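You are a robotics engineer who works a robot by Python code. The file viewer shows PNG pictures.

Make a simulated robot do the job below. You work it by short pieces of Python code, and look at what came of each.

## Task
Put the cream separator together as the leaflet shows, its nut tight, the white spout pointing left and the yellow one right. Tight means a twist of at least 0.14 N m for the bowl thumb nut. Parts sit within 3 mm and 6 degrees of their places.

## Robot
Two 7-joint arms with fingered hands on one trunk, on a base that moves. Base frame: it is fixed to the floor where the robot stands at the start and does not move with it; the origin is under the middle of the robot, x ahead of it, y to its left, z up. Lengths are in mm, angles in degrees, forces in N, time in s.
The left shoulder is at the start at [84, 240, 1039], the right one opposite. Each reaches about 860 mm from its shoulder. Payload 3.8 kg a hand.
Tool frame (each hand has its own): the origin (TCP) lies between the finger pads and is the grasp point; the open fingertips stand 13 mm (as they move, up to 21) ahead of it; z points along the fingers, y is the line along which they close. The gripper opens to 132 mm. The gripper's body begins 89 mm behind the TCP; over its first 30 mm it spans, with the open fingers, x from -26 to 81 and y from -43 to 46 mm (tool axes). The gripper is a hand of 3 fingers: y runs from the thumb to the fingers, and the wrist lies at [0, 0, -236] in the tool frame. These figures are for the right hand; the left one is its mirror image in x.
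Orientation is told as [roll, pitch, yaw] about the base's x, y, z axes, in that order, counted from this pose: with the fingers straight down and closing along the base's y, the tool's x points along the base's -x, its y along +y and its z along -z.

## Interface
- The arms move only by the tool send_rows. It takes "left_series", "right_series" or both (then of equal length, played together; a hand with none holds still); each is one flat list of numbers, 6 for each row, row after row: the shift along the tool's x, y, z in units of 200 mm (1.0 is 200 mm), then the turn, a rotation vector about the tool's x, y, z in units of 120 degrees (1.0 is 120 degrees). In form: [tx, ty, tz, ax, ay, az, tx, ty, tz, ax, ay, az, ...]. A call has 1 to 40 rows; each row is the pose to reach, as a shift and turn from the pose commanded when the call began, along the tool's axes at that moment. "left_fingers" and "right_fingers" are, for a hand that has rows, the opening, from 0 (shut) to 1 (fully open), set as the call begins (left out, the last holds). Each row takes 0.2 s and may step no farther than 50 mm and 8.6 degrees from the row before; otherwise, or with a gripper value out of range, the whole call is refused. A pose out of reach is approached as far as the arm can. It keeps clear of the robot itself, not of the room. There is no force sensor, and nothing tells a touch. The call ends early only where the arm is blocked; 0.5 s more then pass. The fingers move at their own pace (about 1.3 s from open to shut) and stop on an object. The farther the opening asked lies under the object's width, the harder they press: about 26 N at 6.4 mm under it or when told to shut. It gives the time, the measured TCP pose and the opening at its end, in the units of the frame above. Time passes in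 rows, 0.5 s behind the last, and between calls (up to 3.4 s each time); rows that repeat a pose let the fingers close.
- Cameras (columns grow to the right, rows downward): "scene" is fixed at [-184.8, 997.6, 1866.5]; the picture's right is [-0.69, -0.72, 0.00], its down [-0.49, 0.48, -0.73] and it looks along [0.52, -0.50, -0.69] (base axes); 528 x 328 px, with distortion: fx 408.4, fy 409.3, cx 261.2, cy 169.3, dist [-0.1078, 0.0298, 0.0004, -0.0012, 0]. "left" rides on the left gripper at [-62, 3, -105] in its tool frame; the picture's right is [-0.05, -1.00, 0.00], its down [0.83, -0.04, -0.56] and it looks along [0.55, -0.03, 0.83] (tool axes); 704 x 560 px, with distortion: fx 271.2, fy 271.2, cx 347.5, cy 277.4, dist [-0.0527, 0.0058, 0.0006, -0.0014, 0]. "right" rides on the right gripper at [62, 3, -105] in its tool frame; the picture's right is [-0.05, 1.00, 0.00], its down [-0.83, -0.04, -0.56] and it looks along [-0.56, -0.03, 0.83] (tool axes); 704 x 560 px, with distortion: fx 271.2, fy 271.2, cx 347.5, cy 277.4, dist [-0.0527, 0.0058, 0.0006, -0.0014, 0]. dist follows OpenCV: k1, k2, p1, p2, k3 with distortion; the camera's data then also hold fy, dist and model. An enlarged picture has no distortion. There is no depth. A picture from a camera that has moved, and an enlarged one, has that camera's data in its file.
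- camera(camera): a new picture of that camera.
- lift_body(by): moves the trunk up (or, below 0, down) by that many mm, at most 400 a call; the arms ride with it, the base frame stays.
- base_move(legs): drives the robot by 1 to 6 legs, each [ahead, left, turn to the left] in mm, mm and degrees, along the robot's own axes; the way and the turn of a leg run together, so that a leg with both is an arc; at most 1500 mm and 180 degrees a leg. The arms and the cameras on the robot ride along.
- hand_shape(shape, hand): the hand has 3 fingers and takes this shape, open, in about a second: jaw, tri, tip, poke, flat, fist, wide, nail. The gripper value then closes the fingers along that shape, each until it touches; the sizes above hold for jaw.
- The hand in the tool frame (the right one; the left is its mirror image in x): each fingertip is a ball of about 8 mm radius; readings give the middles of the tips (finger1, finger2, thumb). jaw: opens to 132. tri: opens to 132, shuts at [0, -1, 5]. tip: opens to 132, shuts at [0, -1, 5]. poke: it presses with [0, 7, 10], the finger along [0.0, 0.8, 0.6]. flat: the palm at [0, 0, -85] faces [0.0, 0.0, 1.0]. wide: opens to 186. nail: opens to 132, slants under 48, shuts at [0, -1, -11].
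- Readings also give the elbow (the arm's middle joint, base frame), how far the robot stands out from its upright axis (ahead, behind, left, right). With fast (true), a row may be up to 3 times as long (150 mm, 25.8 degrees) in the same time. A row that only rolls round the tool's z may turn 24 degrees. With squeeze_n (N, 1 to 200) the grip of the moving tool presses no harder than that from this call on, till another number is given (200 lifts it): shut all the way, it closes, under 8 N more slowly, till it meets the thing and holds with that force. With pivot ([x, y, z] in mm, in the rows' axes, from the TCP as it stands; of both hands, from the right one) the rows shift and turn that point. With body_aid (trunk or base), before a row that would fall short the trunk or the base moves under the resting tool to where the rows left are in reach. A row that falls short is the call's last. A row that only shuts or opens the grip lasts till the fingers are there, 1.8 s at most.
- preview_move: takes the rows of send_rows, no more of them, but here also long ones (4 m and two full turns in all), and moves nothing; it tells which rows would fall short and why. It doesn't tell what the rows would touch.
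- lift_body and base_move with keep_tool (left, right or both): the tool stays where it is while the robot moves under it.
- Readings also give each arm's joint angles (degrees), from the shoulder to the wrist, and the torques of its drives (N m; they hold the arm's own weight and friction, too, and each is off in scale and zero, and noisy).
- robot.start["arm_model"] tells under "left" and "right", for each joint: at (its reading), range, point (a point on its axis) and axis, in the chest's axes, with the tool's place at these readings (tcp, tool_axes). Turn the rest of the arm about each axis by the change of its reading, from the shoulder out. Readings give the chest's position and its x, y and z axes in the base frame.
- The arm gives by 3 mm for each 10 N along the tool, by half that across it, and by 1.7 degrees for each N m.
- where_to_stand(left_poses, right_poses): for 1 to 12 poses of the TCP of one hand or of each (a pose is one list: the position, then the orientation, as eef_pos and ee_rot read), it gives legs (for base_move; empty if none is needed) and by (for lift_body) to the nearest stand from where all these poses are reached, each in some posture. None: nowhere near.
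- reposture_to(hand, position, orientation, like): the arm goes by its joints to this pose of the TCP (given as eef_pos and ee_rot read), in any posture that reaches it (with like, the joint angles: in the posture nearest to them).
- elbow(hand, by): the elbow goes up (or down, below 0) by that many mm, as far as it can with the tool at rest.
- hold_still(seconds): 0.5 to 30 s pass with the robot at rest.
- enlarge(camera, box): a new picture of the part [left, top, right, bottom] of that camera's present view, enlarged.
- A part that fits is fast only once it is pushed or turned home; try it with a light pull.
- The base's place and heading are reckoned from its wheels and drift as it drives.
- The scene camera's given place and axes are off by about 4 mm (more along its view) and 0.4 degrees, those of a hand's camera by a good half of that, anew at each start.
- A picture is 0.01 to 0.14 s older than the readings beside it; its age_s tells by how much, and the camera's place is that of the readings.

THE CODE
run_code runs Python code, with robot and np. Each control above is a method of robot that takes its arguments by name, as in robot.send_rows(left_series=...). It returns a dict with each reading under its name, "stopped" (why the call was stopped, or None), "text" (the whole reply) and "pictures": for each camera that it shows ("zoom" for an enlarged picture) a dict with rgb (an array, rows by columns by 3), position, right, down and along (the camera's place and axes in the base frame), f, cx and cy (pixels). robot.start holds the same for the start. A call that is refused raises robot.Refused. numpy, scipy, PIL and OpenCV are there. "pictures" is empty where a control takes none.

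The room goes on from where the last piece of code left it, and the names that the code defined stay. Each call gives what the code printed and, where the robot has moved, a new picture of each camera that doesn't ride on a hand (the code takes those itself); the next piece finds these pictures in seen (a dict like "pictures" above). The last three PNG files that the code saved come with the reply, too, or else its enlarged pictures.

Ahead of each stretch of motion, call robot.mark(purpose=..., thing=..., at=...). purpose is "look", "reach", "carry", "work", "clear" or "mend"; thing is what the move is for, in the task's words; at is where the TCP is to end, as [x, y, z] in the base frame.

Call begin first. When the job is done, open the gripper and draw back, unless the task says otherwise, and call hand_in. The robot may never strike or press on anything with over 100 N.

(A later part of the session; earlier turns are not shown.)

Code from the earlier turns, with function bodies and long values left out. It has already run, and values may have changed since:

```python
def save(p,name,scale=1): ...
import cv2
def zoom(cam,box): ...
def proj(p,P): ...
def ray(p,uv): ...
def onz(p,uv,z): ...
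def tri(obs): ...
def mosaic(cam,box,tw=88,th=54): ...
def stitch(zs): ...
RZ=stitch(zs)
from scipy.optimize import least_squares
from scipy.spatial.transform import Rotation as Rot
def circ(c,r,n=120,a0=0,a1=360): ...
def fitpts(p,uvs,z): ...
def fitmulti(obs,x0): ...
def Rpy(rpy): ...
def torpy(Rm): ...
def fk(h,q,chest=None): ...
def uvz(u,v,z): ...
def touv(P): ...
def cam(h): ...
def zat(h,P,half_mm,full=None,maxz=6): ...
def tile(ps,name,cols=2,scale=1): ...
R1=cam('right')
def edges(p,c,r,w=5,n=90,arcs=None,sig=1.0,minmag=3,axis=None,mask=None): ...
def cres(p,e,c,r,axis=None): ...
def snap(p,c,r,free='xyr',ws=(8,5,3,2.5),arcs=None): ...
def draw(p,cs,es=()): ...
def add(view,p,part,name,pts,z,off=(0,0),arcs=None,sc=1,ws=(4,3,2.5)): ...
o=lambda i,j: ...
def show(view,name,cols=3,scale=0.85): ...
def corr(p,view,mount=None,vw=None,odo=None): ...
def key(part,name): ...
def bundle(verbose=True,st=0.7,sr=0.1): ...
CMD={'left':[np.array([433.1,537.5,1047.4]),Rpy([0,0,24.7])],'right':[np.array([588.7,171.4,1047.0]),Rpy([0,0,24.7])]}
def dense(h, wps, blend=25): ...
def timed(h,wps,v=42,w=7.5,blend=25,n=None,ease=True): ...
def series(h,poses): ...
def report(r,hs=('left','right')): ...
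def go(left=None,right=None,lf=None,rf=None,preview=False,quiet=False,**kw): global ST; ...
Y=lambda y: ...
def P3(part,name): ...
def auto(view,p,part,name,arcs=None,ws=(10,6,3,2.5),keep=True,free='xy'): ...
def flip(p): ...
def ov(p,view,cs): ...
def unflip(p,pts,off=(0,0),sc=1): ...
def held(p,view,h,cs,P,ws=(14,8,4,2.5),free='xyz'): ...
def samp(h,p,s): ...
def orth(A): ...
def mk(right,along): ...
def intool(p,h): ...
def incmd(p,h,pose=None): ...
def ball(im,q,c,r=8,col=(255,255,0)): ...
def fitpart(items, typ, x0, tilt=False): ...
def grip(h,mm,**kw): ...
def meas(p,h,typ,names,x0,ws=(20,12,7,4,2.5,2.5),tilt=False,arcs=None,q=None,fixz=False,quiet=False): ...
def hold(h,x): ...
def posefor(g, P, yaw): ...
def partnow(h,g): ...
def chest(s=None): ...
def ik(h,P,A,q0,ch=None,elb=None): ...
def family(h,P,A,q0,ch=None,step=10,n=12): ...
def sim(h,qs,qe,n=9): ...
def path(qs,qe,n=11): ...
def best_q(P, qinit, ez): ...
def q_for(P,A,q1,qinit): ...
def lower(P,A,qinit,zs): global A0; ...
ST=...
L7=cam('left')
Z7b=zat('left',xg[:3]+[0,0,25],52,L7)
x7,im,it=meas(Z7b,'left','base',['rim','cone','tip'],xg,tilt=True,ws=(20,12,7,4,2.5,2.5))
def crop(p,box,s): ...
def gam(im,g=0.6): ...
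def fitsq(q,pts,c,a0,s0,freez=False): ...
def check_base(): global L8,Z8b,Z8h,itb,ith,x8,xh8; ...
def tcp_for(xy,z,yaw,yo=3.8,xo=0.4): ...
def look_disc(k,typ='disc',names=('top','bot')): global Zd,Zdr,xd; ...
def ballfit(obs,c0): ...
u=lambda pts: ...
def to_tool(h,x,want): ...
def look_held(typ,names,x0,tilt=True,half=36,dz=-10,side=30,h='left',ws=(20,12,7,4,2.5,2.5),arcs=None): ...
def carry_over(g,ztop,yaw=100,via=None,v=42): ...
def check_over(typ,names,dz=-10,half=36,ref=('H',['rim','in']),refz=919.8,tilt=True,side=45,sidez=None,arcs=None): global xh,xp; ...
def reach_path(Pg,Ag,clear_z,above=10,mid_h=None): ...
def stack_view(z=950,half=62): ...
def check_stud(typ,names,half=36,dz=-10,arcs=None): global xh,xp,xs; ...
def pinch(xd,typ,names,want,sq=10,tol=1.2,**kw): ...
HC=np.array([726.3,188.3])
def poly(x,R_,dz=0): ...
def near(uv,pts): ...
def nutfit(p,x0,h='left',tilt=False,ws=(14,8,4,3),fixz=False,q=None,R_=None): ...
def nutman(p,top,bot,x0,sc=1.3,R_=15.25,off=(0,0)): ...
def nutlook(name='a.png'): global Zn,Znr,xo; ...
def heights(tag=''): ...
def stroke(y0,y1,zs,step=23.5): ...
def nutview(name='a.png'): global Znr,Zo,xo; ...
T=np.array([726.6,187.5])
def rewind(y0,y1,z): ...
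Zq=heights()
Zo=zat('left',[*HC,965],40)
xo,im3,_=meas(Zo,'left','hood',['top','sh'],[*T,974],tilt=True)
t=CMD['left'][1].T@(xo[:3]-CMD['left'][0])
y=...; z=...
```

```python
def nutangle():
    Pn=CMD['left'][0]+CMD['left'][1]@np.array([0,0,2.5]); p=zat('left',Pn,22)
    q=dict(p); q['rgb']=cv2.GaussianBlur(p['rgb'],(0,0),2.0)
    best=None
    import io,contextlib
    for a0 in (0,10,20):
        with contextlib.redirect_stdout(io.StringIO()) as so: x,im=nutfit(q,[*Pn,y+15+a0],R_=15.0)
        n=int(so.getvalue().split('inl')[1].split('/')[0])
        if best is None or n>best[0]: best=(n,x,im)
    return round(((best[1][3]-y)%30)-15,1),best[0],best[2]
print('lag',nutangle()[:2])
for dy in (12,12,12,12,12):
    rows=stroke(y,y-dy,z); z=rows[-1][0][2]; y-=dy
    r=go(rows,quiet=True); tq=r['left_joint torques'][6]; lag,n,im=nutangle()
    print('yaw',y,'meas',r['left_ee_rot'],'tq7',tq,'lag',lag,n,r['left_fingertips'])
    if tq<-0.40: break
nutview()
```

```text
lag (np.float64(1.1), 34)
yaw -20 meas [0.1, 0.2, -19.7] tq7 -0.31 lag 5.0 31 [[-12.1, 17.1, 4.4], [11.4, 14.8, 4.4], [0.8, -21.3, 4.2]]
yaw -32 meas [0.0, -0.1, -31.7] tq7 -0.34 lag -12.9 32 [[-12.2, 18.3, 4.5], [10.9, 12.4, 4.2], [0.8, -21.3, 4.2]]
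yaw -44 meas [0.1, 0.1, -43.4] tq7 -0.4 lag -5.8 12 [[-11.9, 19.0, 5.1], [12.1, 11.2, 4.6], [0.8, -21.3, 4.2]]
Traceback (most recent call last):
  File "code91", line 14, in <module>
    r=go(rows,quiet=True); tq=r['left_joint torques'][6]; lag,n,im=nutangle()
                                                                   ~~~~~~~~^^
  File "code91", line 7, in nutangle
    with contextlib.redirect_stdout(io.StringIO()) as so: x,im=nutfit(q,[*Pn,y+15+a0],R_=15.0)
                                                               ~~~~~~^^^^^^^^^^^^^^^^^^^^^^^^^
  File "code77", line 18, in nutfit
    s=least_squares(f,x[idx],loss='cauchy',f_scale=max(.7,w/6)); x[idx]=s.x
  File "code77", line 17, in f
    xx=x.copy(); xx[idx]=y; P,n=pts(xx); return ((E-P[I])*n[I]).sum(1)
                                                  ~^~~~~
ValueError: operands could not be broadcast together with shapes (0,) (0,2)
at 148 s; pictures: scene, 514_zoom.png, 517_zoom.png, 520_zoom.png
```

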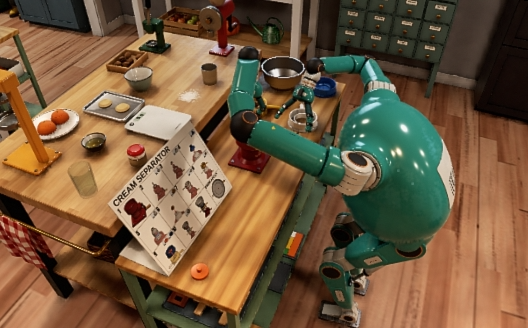

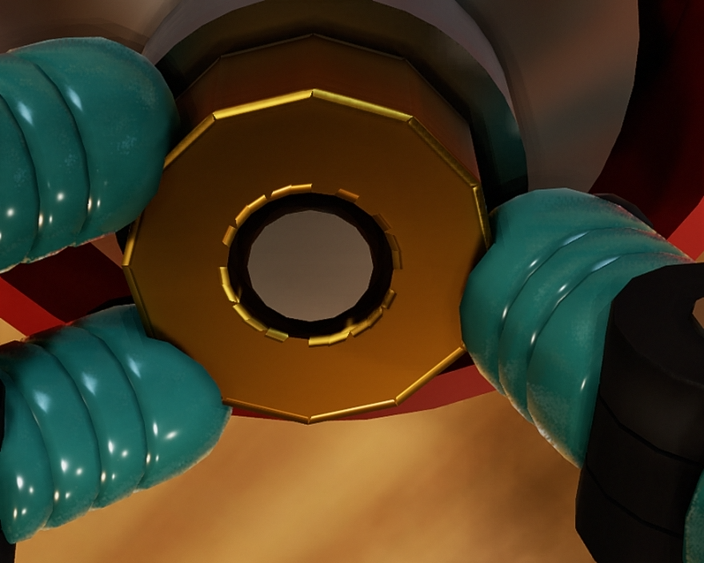

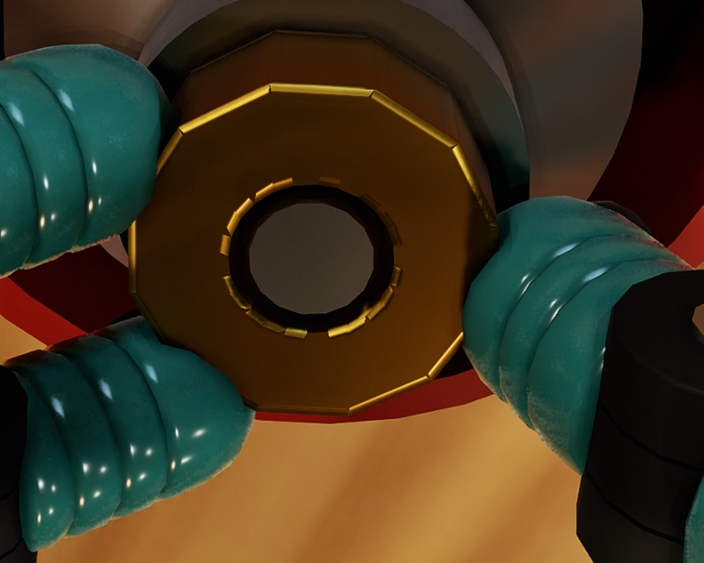

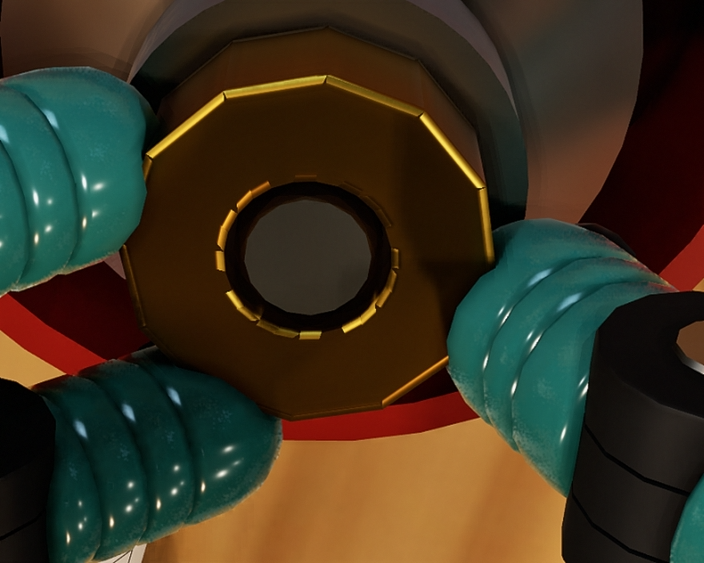

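```python
print(y); report(ST,['left'])
Zo=zat('left',[*HC,965],40); Znr=heights(); tile([gam(Zo['rgb'],0.7),gam(flip(crop(Znr,(176,141,528,422),2)),0.7)],'a.png',scale=1.3)
```

```text
-56
left pos [725.7 191.7 988.5] rot [0.3, 0.0, -55.5] meas-cmd [-0.9  4.2  0.2] [0.17, -0.25, 0.5] w 19.6 tips [[-11.9, 19.0, 5.1], [12.3, 8.2, 4.3], [-0.6, -19.7, 4.2]] 
   q [133.8, 40.5, -72.2, 83.3, -73.2, 100.5, -95.6] tq [15.93, -0.69, 8.24, 0.59, 0.24, -1.91, -0.38] elbow [516.6, 397.5, 1160.2]
t 148.0 stopped None chest [308.1, 8.4, 1046.8]
at 148 s; pictures: a.png
```

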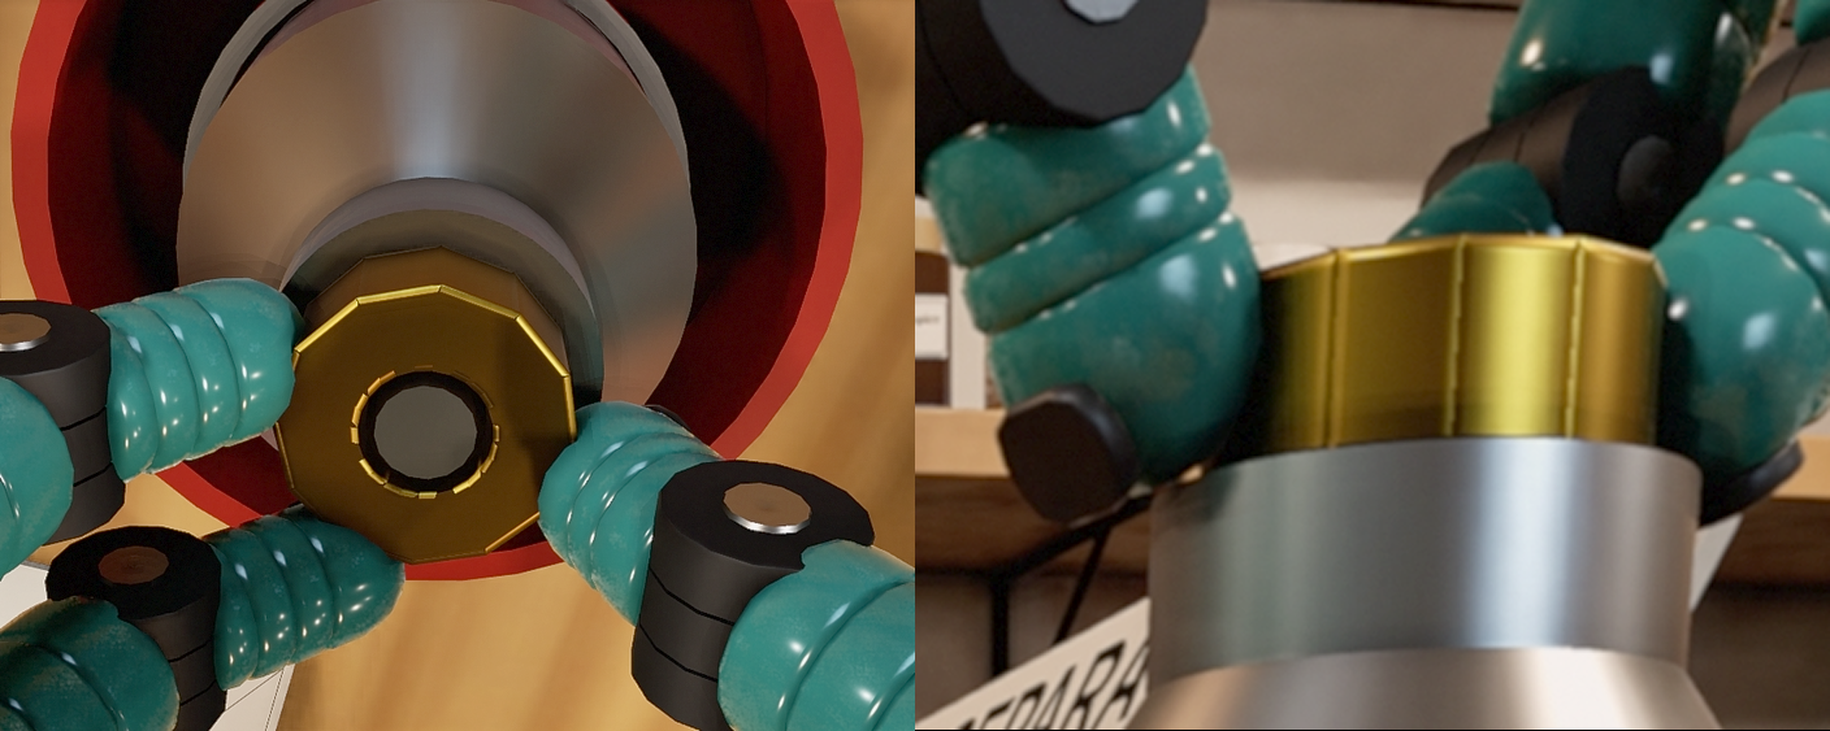

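```python
r=go([(np.array([*T,989.0]),Y(-56)),(np.array([*T,989.2]),Y(-30)),(np.array([*T,989.2]),Y(-15))][:1]+[(np.array([*T,989.2]),Y(-35)),(np.array([*T,989.2]),Y(-15))],lf=36); y=-15; z=989.2
def nutpic():
    Pn=CMD['left'][0]+CMD['left'][1]@np.array([0,0,2.5]); p=zat('left',Pn,26); return incmd(p,'left')
N0=nutpic(); Zo=zat('left',[*HC,965],40); xo,im3,_=meas(Zo,'left','hood',['top','sh'],[*T,974],tilt=True)
tile([gam(N0['rgb'],0.7),gam(flip(crop(heights(),(176,141,528,422),2)),0.7)],'a.png',scale=1.3)
```

```text
left pos [727.6 189.4 989.9] rot [0.2, 0.0, -14.9] meas-cmd [1.  1.9 0.7] [0.19, -0.05, 0.1] w 37.3 tips [[-12.4, 25.8, 4.5], [12.1, 25.5, 5.7], [-0.1, -27.3, 4.1]] 
   q [136.7, 40.8, -76.3, 83.0, -70.3, 98.0, -55.6] tq [14.81, 2.54, 6.42, -0.38, -0.17, 0.07, -0.18] elbow [512.5, 392.6, 1177.5]
t 149.9 stopped None chest [309.3, 7.1, 1046.3]
hood ['top', 'sh'] at [726.56, 187.57, 974.27, -0.06, 0.05] inliers 108 / 122 in tool [0.06, 0.06, 14.93]
at 150 s; pictures: scene, a.png
```

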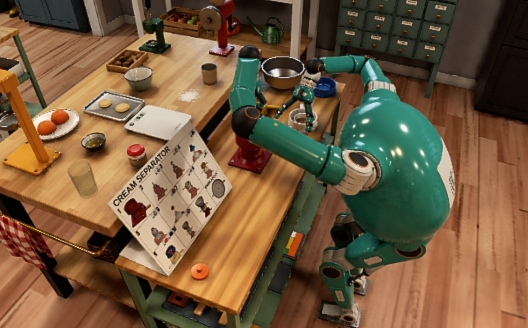

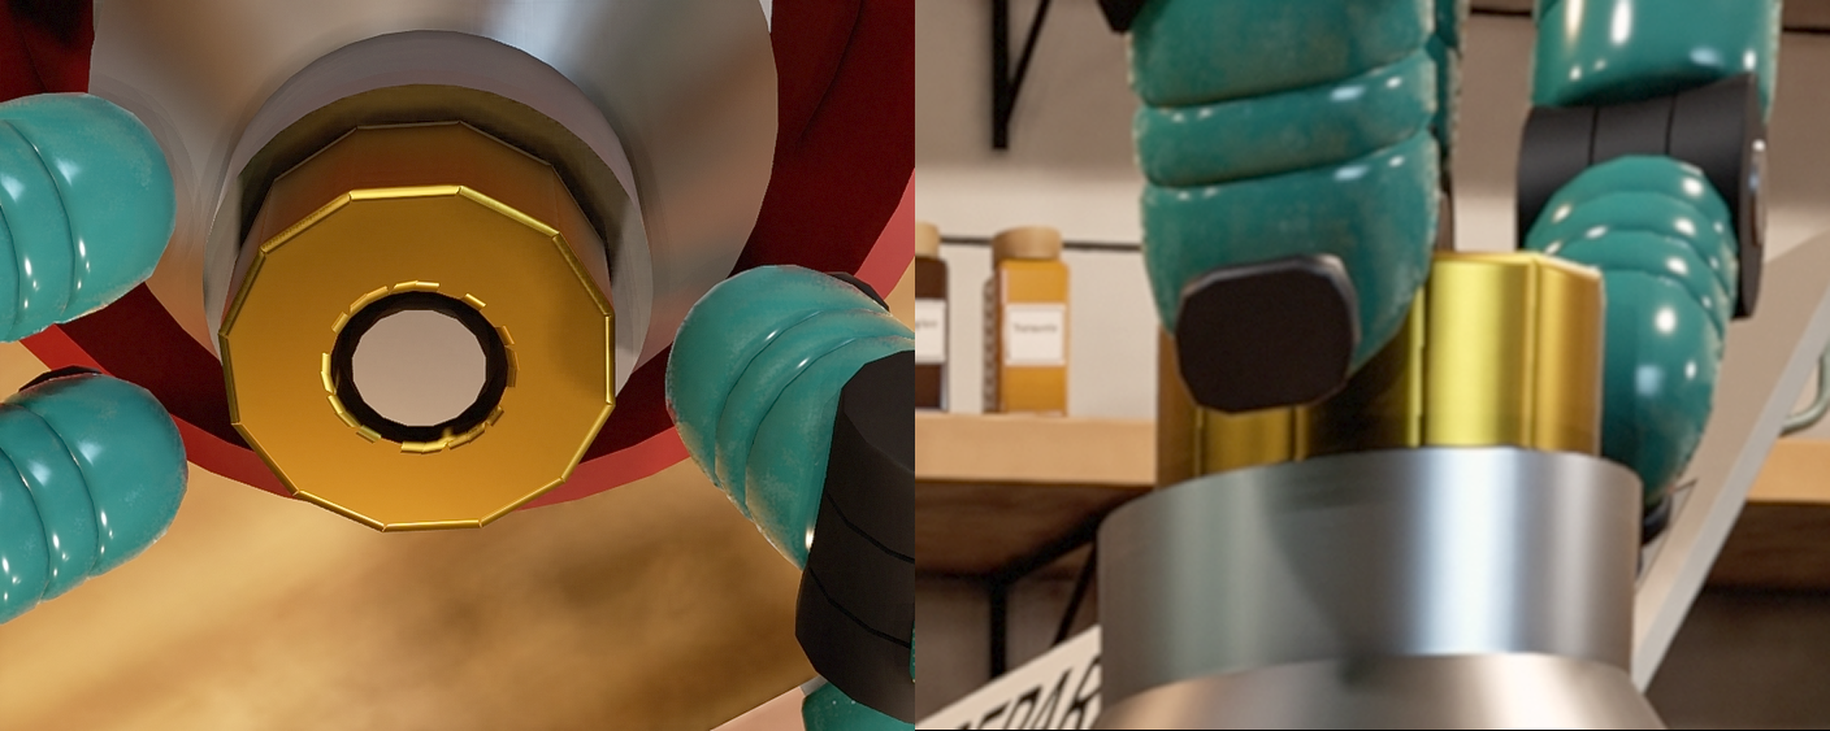

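```python
r=grip('left',0,squeeze_n=26); pics=[gam(nutpic()['rgb'],0.7)]
for dy in (10,8,8,8,8):
    y-=dy; r=go([(np.array([*T,z]),Y(y))],quiet=True); tq=r['left_joint torques'][6]
    print('yaw',y,'meas',r['left_ee_rot'],'tq',r['left_joint torques'][4:],r['left_fingertips'],np.array(r['left_eef_pos'])-CMD['left'][0]); pics.append(gam(nutpic()['rgb'],0.7))
    if tq<-0.47 or abs(r['left_joint torques'][5])>2.5: break
tile(pics,'a.png',cols=3,scale=0.9); tile([gam(flip(crop(heights(),(176,141,528,422),2)),0.7)],'b.png',cols=1)
```

```text
left pos [727.2 187.1 990.8] rot [0.1, -0.1, -15.1] meas-cmd [ 0.6 -0.4  1.6] [0.07, -0.12, -0.1] w 22.5 tips [[-11.8, 19.2, 6.5], [12.1, 20.4, 4.8], [0.3, -22.6, 3.8]] 
   q [136.6, 40.7, -76.3, 82.7, -70.3, 98.0, -55.9] tq [15.04, 3.15, 6.34, 0.32, 0.01, -0.01, -0.1] elbow [512.5, 392.6, 1177.5]
t 151.0 stopped None chest [309.4, 7.1, 1046.3]
yaw -25 meas [0.2, 0.0, -24.6] tq [0.27, 0.33, -0.27] [[-12.0, 17.1, 3.6], [10.8, 17.7, 5.2], [0.0, -18.9, 3.5]] [ 0.3  0.7 -0.1]
yaw -33 meas [0.2, 0.1, -32.5] tq [-0.14, 0.16, -0.3] [[-11.4, 16.2, 5.6], [12.3, 16.6, 5.5], [0.0, -18.9, 3.5]] [0.  1.2 0. ]
yaw -41 meas [0.2, 0.1, -40.4] tq [-0.31, -0.43, -0.36] [[-12.0, 18.1, 5.3], [12.4, 15.2, 5.1], [0.0, -18.9, 3.5]] [-1.   2.3  1. ]
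yaw -49 meas [0.2, 0.0, -48.5] tq [-0.05, -1.02, -0.52] [[-12.0, 18.1, 5.3], [12.4, 15.2, 5.1], [0.0, -18.9, 3.5]] [-1.2  2.3  0.8]
at 154 s; pictures: scene, a.png, b.png
```

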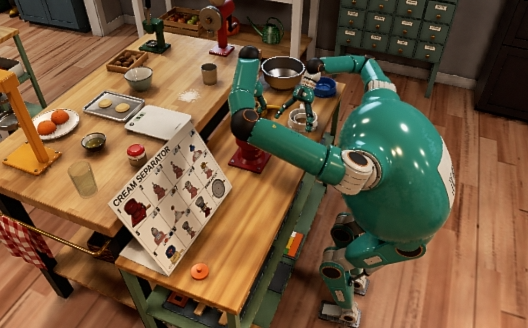

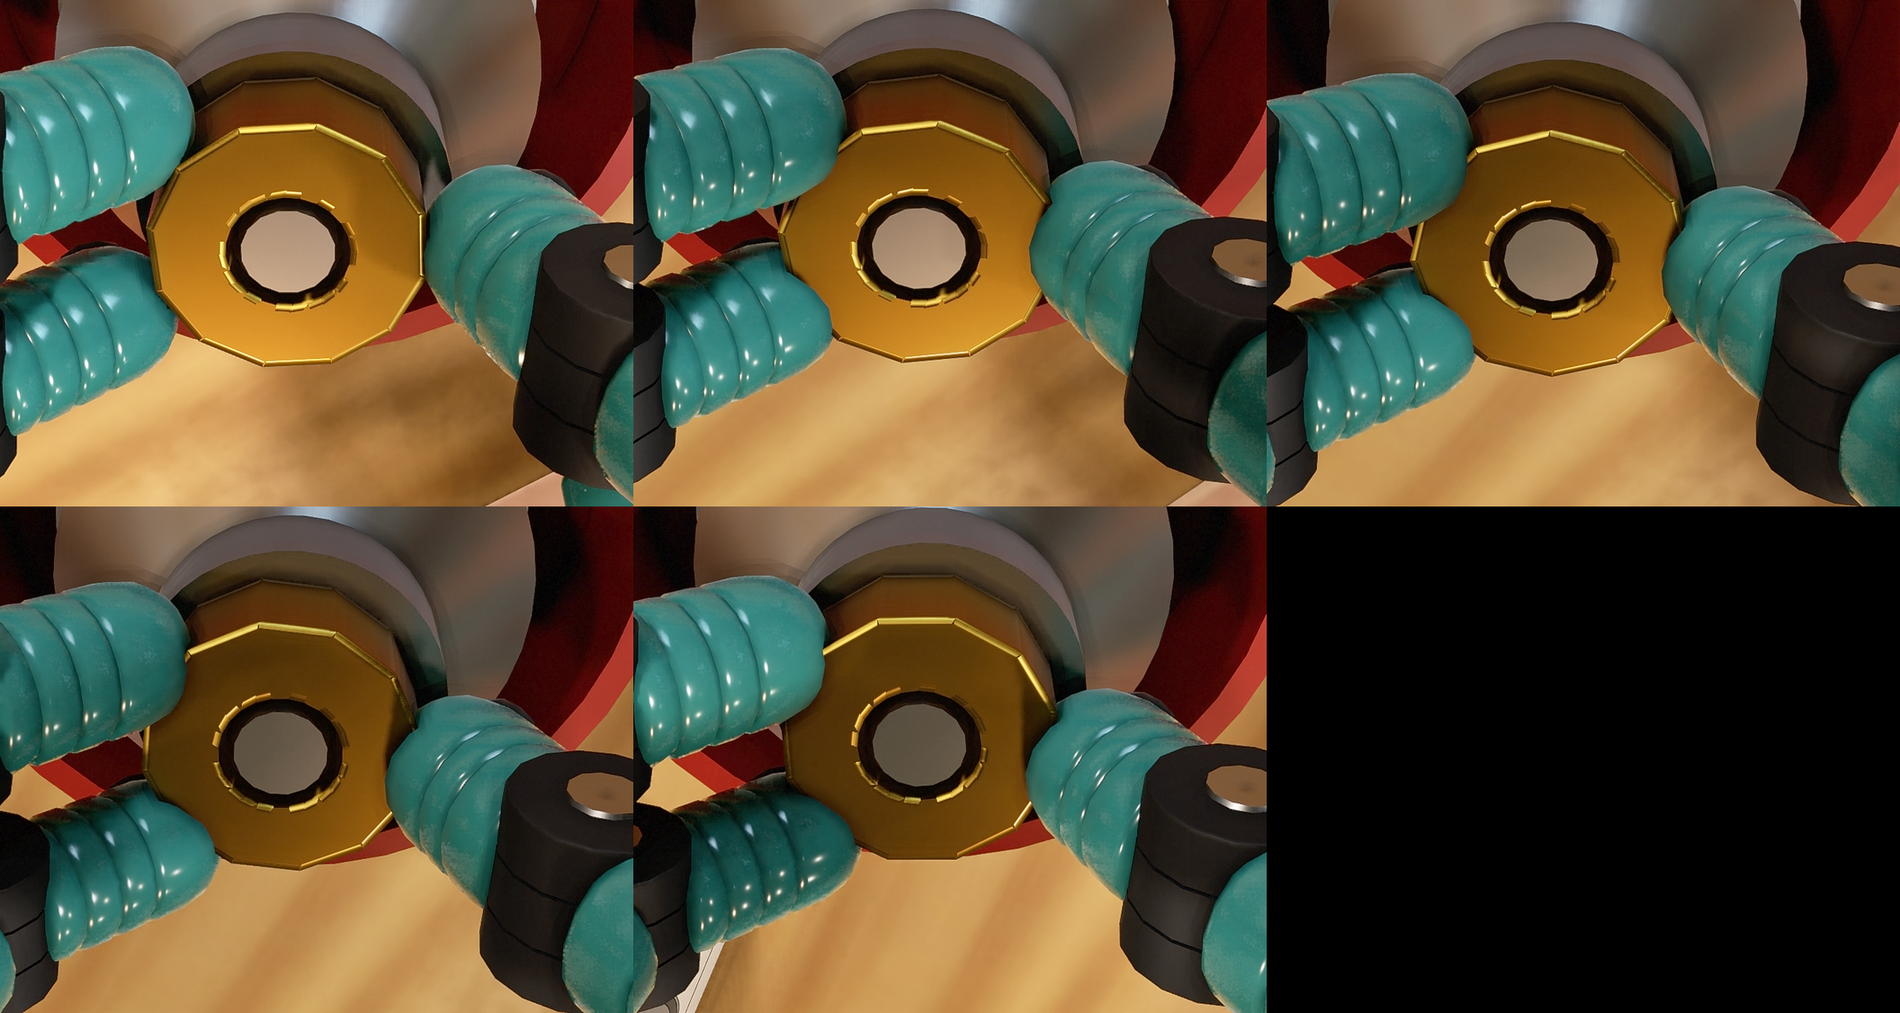

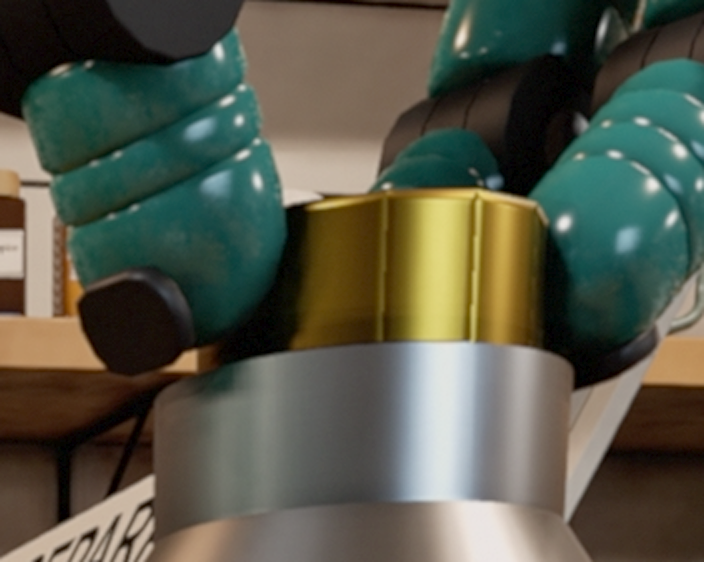

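```python
def phases(q):
    # turn of the stud's facets and of the nut's flats, in the base frame
    x,e,s=snap(q,[*T,986.0],4.94,free='xy',ws=(40,25,12,6,3)); e=edges(q,x[:3],4.9,3,n=360,sig=1.0,minmag=1.5)
    P=onz(q,e[:,1:],986.0); c,r_,_=fitpts(q,e[:,1:],986.0); a=np.arctan2(P[:,1]-c[1],P[:,0]-c[0]); d=np.hypot(P[:,0]-c[0],P[:,1]-c[1])-r_
    F={N:(d*np.exp(1j*N*a)).mean() for N in (12,14,16,18,20,24)}; N=max(F,key=lambda k:abs(F[k]))
    return N,round(np.degrees(np.angle(F[N]))/N,1),round(abs(F[N]),4),c,round(r_,2)
N1=nutpic(); print('released earlier',phases(N0)); print('under torque',phases(N1))
robot.mark(purpose='clear',thing='bowl thumb nut',at=[float(T[0]),float(T[1]),1030])
r=grip('left',38); N2=nutpic(); print('released now',phases(N2))
tile([gam(N0['rgb'],.7),gam(N1['rgb'],.7),gam(N2['rgb'],.7)],'a.png',cols=3,scale=0.9)
```

```text
released earlier (16, np.float64(-0.5), np.float64(0.0172), array([727., 188., 986.]), np.float64(4.99))
under torque (16, np.float64(-7.3), np.float64(0.016), array([728.7, 186.5, 986. ]), np.float64(5.01))
left pos [727.  188.8 988.9] rot [0.2, -0.3, -49.0] meas-cmd [ 0.4  1.3 -0.3] [-0.1, -0.35, 0.0] w 38.0 tips [[-10.9, 26.8, 5.2], [12.3, 26.4, 4.5], [0.1, -28.0, 3.5]] 
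   q [134.1, 40.4, -73.0, 83.5, -72.7, 99.6, -88.9] tq [14.89, 3.17, 6.67, 0.45, -0.13, 0.01, -0.1] elbow [518.4, 391.4, 1167.5]
t 155.9 stopped None chest [308.5, 6.8, 1049.1]
released now (16, np.float64(-5.7), np.float64(0.017), array([726.9, 188.6, 986. ]), np.float64(5.01))
at 156 s; pictures: scene, a.png
```

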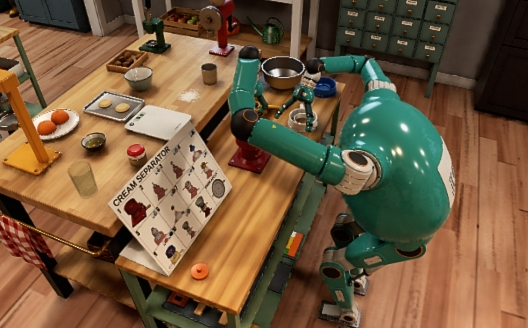

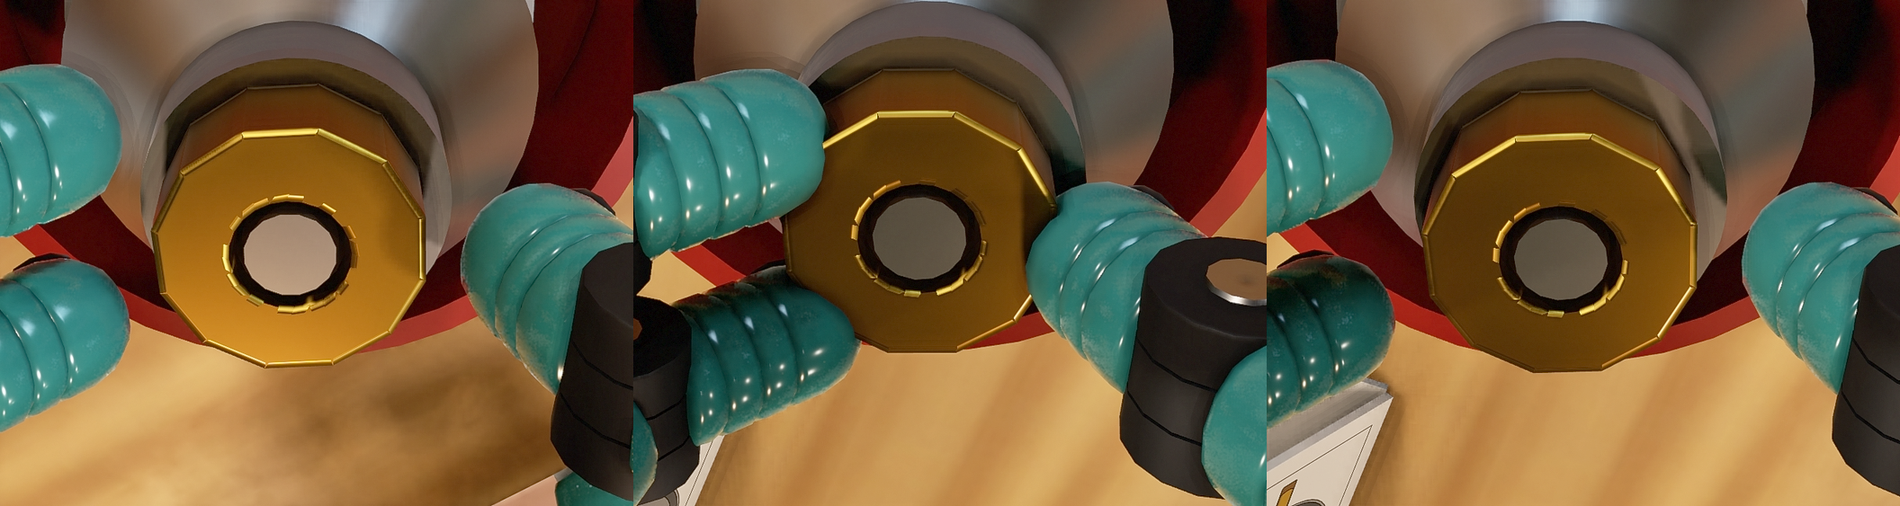

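```python
def phase_at(q,c3,tilt=(0,0)):
    A=Rot.from_rotvec(np.radians([*tilt,0])).as_matrix(); e=edges(q,c3,4.94,2.5,n=360,sig=0.8,minmag=1.5,axis=A)
    d=ray(q,e[:,1:]); t=((c3-q['position'])@A[:,2])/(d@A[:,2]); P=(q['position']+d*t[:,None]-c3)@A
    s=least_squares(lambda x:np.hypot(P[:,0]-x[0],P[:,1]-x[1])-x[2],[0,0,4.9],loss='cauchy',f_scale=0.06); a=np.arctan2(P[:,1]-s.x[1],P[:,0]-s.x[0]); ok=np.abs(s.fun)<0.12
    F=(s.fun[ok]*np.exp(16j*a[ok])).mean(); return round(np.degrees(np.angle(F))/16,1),round(abs(F),4),int(ok.sum())
q=corr(Z7b,'L7'); 
xx,_,_=meas(Z7b,'left','base',['rim','cone','tip'],x7,tilt=True,q=q,quiet=True)
Ax=Rot.from_rotvec(np.radians([xx[3],xx[4],0])).as_matrix()
print('stud facets when the socket read 21 deg:',phase_at(q,xx[:3]+Ax@[0,0,73.2],xx[3:5]))
print('now',phases(N2)[:3])
Zb=zat('left',[*HC,915],50); qb=incmd(Zb,'left')
# housing direction from its base plate, in the present frame
b=onz(corr(R1,'R1'),[(971-704,212),(1075-704,208)],790); print(np.degrees(np.arctan2(*(b[1]-b[0])[[1,0]]))-90)
```

```text
stud facets when the socket read 21 deg: (np.float64(-0.2), np.float64(0.0157), 239)
now (16, np.float64(-5.7), np.float64(0.017))
23.86197049300857
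at 156 s; pictures: 556_zoom.png
```

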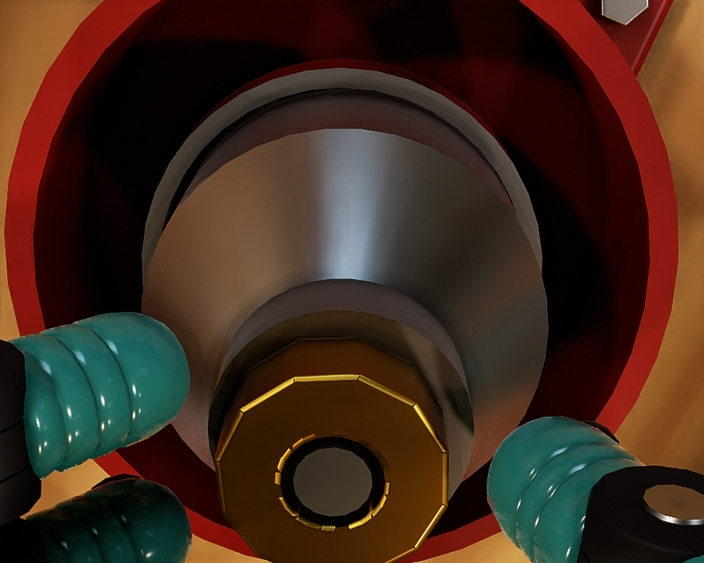

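```python
robot.mark(purpose='work',thing='bowl',at=[float(T[0]),float(T[1]),989])
r=grip('left',0,squeeze_n=8,quiet=True); print('gripped',phases(nutpic())[:3])
y+=6.5; r=go([(np.array([*T,z]),Y(y-3)),(np.array([*T,z]),Y(y))]); N3=nutpic(); print('turned',phases(N3)[:3])
tile([gam(N2['rgb'],.7),gam(N3['rgb'],.7)],'a.png',scale=1.3)
```

```text
gripped (16, np.float64(-5.8), np.float64(0.0175))
left pos [727.2 188.7 988.6] rot [0.2, -0.1, -42.7] meas-cmd [ 0.6  1.2 -0.6] [0.08, -0.21, -0.2] w 22.6 tips [[-12.0, 18.5, 5.1], [12.2, 18.3, 5.2], [-0.6, -20.1, 3.7]] 
   q [134.3, 40.5, -73.5, 83.5, -72.4, 99.3, -82.7] tq [15.62, 3.75, 6.59, 0.35, -0.02, 0.06, -0.11] elbow [516.5, 395.3, 1168.3]
t 158.0 stopped None chest [308.5, 6.8, 1049.1]
turned (16, np.float64(-1.2), np.float64(0.0171))
at 158 s; pictures: scene, a.png
```

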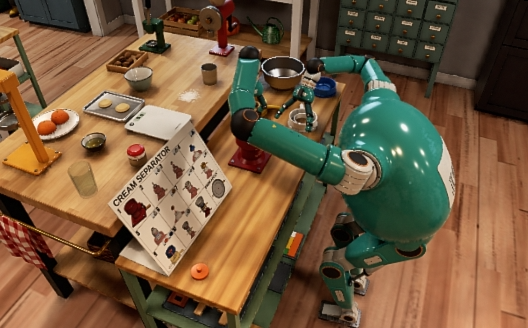

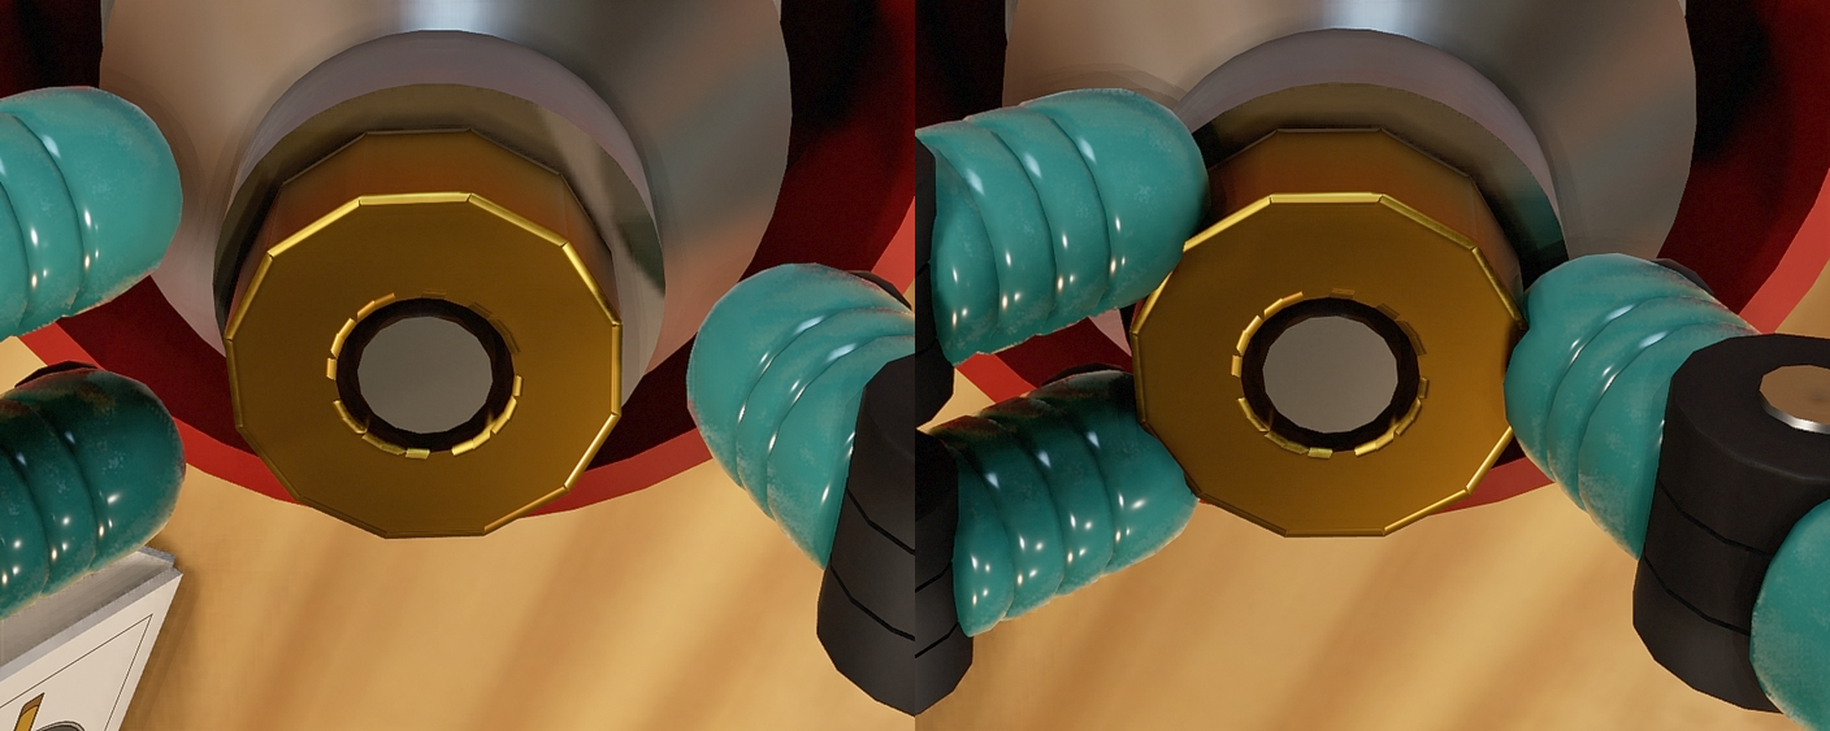

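```python
def nutang(q,pts,sc,off=0):
    P=onz(q,(np.array(pts,float)-[off,0])/sc,986.0); c,_,_=fitpts(q,(np.array(pts,float)-[off,0])/sc,986.0)
    a=np.arctan2(P[:,1]-c[1],P[:,0]-c[0]); return round(np.degrees(np.angle(np.exp(12j*a).mean()))/12,1)
print('N0',nutang(N0,[(352,186),(460,183),(558,231),(613,316),(613,405),(566,484),(483,527),(383,530),(294,496),(232,424),(220,334),(262,247)],1.3),phases(N0)[1])
print('N2',nutang(N2,[(360,196),(468,192),(567,240),(621,322),(620,412),(570,491),(487,534),(385,537),(236,428),(225,340),(268,253)],1.3),phases(N2)[1])
print('N3',nutang(N3,[(1270,194),(1382,192),(1475,245),(1470,492),(1385,534),(1285,535),(1137,424),(1131,335)],1.3,915),phases(N3)[1])
Ssc=cam('scene'); zs=mosaic('scene',[232,50,345,140]); RS2=stitch(zs); save(RS2,'a.png',1.5)
tile([crop(R1,(0,100,200,400),3)['rgb'],crop(L7,(280,330,480,470),4)['rgb']],'b.png')
```

```text
N0 6.3 -0.5
N2 1.7 -5.7
N3 6.5 -1.2
at 158 s; pictures: a.png, b.png
```

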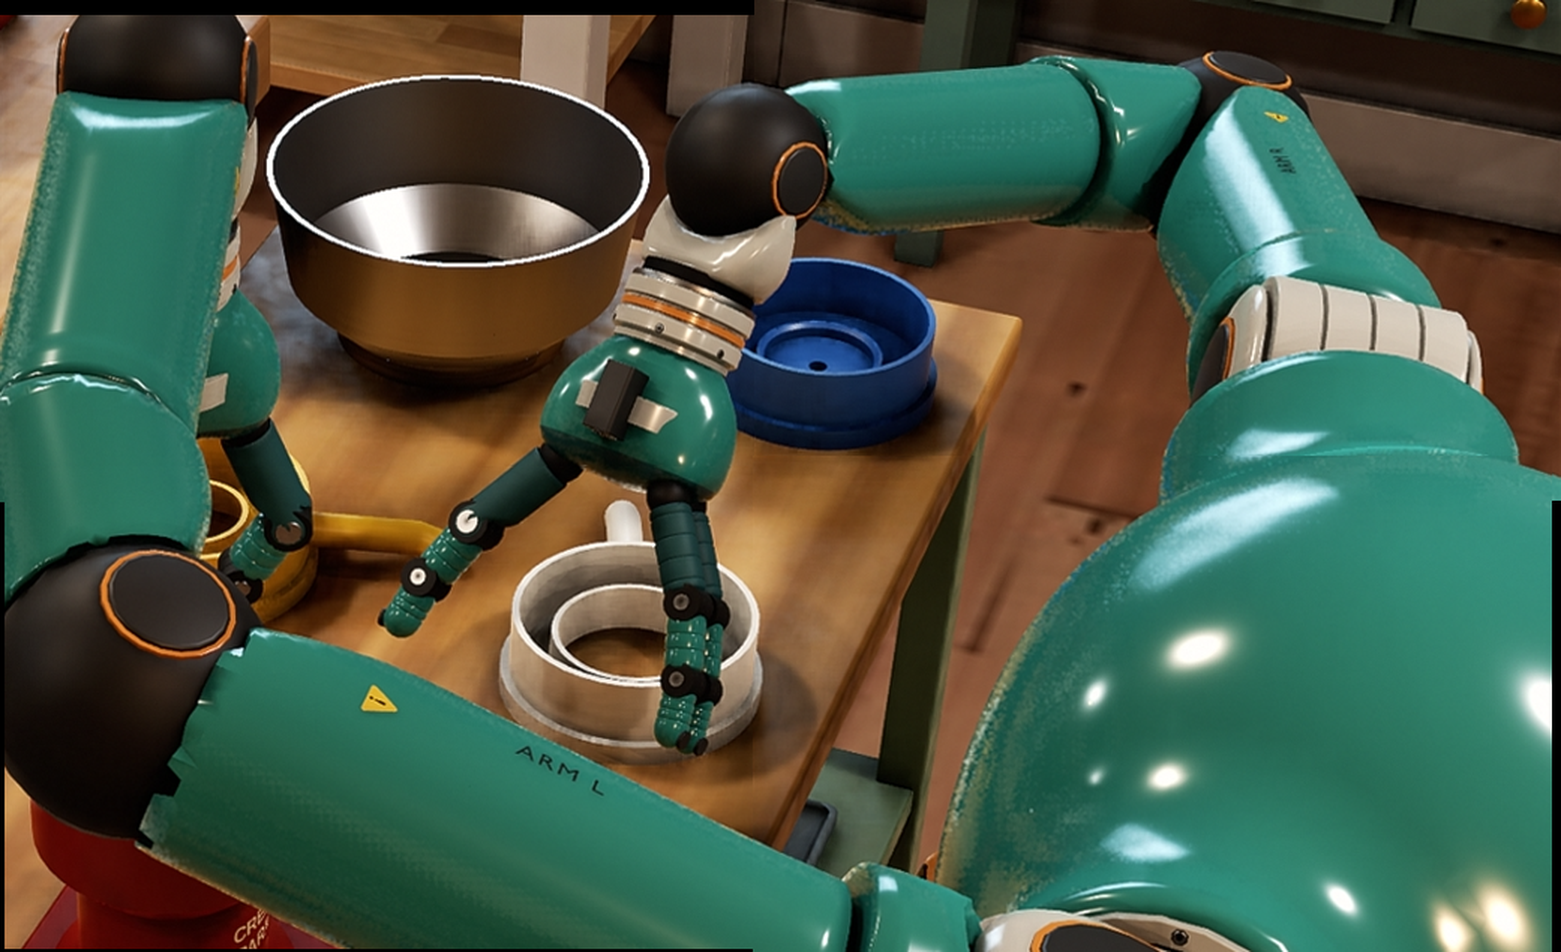

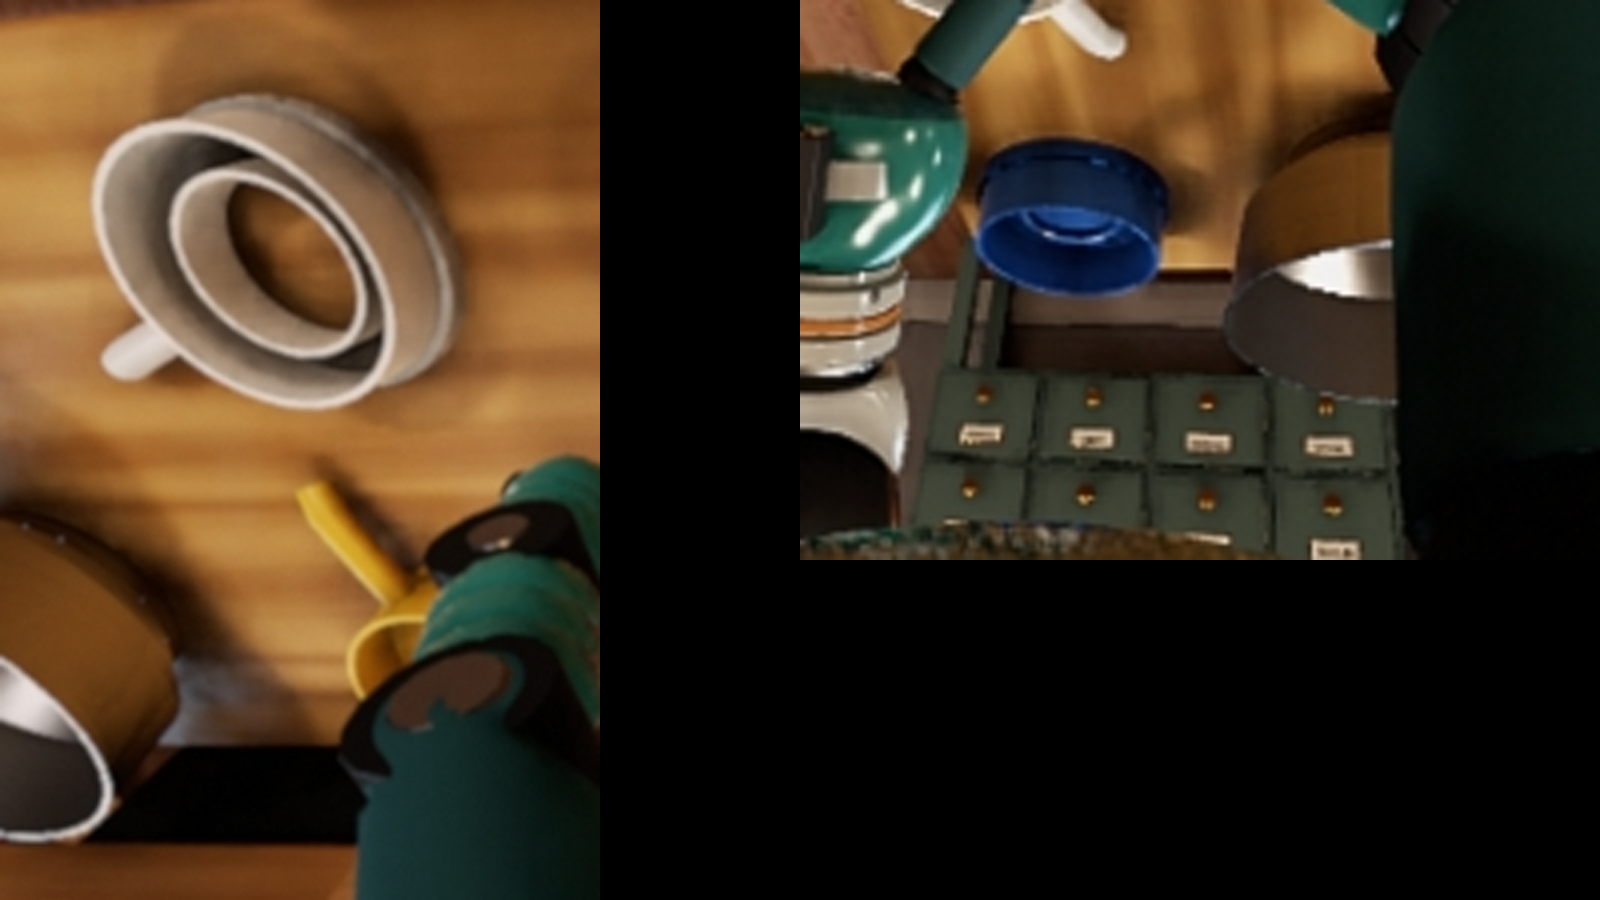

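```python
cR=crop(R1,(0,100,200,400),3); cL=crop(L7,(280,330,480,470),4)
for c_,p_,s_ in ((cR,R1,3),(cL,L7,4)): c_['fy']=p_['fy']*s_
qR0=corr(RZ,'R0'); qR1=corr(cR,'R1'); qL7=corr(cL,'L7')
W0=[(198,598),(240,537),(320,522),(420,560),(454,620),(420,670),(345,685),(240,655)]
W1=[(92,200),(120,135),(180,118),(280,155),(370,255),(398,340),(370,397),(310,410),(200,372),(120,285)]
xw,e=fitmulti([(qR0,W0),(qR1,W1)],[720,-118,830,60]); print('white top',xw,e)
Y0=[(443,843),(480,801),(545,793),(620,810),(648,848),(620,887),(552,898),(470,878)]
xy_,e=fitmulti([(qR0,Y0),(qR1,[(347,660),(370,622),(420,613),(358,697)])],[945,-37,830,60]); print('yellow top',xy_,e)
for z in (824,828,832): print(z,'white',fitpts(qR0,W0,z),fitpts(qR1,W1,z),'yellow',fitpts(qR0,Y0,z))
print('white tip',tri([(qR0,(203,672)),(qR1,(120,362)),(qL7,(1108-800,44))]))
print('yellow tip',tri([(qR0,(376,711)),(qR1,(313,490))]))
for z in (820,826): print('chamber',fitpts(qL7,np.array([(975,240),(1060,206),(1162,245),(1075,296),(1000,277),(1140,281)])-[800,0],z))
print('tank',fitmulti([(qR0,[(150,940),(230,965),(290,1025),(260,1065),(180,1082)]),(qR1,[(0,657),(80,730),(112,795),(80,835),(20,842)]),(qL7,np.array([(1223,320),(1280,265),(1390,240),(1270,372),(1390,405)])-[800,0])],[1010,-300,880,100]))
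```

```text
white top [ 732.7 -124.9  823.9   60.5] 0.9385074481564641
yellow top [954.  -39.7 826.   60.7] 1.1898285385750156
824 white (array([ 732.2, -124.2,  824. ]), np.float64(60.34658200088222), np.float64(0.6611228785112349)) (array([ 732.9, -125.3,  824. ]), np.float64(60.60252240557), np.float64(0.9295053992133834)) yellow (array([957.9, -39.9, 824. ]), np.float64(60.94129642819342), np.float64(1.3888024920443207))
828 white (array([ 727. , -122.2,  828. ]), np.float64(59.60397035304683), np.float64(0.6529872470643256)) (array([ 730.4, -121.9,  828. ]), np.float64(59.85852907393626), np.float64(0.9180942270164135)) yellow (array([950., -39., 828.]), np.float64(60.191366356588134), np.float64(1.371712196737571))
832 white (array([ 721.9, -120.3,  832. ]), np.float64(58.861358705215196), np.float64(0.6448516156174007)) (array([ 727.9, -118.5,  832. ]), np.float64(59.114535742306785), np.float64(0.9066830548194451)) yellow (array([942. , -38.1, 832. ]), np.float64(59.44143628497619), np.float64(1.3546219014308645))
white tip (array([ 821.4, -218.9,  792.3]), [0.8, 1.4, 1.9])
yellow tip (array([ 864.2, -131.1,  793.2]), [0.9, 0.9])
chamber (array([ 843.3, -405.2,  820. ]), np.float64(61.26427723054303), np.float64(2.5047386671118077))
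chamber (array([ 841.3, -393.2,  826. ]), np.float64(60.17093470291098), np.float64(2.4600382735195696))
tank (array([1027.5, -302.3,  877.4,  104.6]), np.float64(1.6752244997125034))
at 158 s; pictures: none, as the robot has not moved
```

```python
robot.mark(purpose='clear',thing='bowl thumb nut',at=[float(v) for v in uvz(668,110,935)])
r=grip('left',40,quiet=True); N4=nutpic(); print('released',phases(N4)[:3])
WX=np.array([731.5,-123.6]); yW=-35
wl=[(np.array([*T,1030]),Y(y+5)),(uvz(715,-40,1025),Rpy([0,10,40])),(uvz(668,110,940),Rpy([0,40,131]))]
wr=[(uvz(622,-340,895),Rpy([0,-20,60])),(np.array([*WX,885]),Y(5)),(np.array([*WX,856]),Y(yW))]
pl=timed('left',wl,w=8.3); pr=timed('right',wr,w=8.3); n=max(len(pl),len(pr)); pl=timed('left',wl,w=8.3,n=n); pr=timed('right',wr,w=8.3,n=n)
r=go(pl,pr,preview=True)
# and the carry that follows
w2=wr+[(np.array([*WX,822]),Y(yW)),(np.array([*WX,930]),Y(yW+20)),(np.array([*(HC+[0,-140]),1050]),Y(yW+110)),(np.array([*HC,1045]),Y(yW+161)),(np.array([*HC,955]),Y(yW+161))]
P_,Q_=dense('right',w2); idx=np.linspace(0,len(P_)-1,40).astype(int)[1:]
print(robot.preview_move(right_series=series('right',[(P_[i],Q_[i]) for i in idx]))['text'][:300])
```

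```text
released (16, np.float64(-0.8), np.float64(0.0176))
24 rows: every row is in reach
left fingertips at the last pose, as now bent (base frame): [[541.0, 358.0, 928.0], [553.0, 345.0, 944.0], [589.0, 389.0, 937.0]]
right fingertips at the last pose, as now bent (base frame): [[763.0, -56.0, 851.0], [783.0, -69.0, 851.0], [687.0, -184.0, 852.0]]
right hand would fall short: row 33, 34, 35, 36, 37, 38, 39 (row 33: the arm would meet the other arm; short by 4.0 mm and 1.0 degrees; no clear posture reaches the last pose from here; it does with the base 100.0 mm ahead and 0.0 to the left; it does with the tool turned by [18.0, -24.0, 0.0] degre
at 159 s; pictures: scene, 571_zoom.png
```

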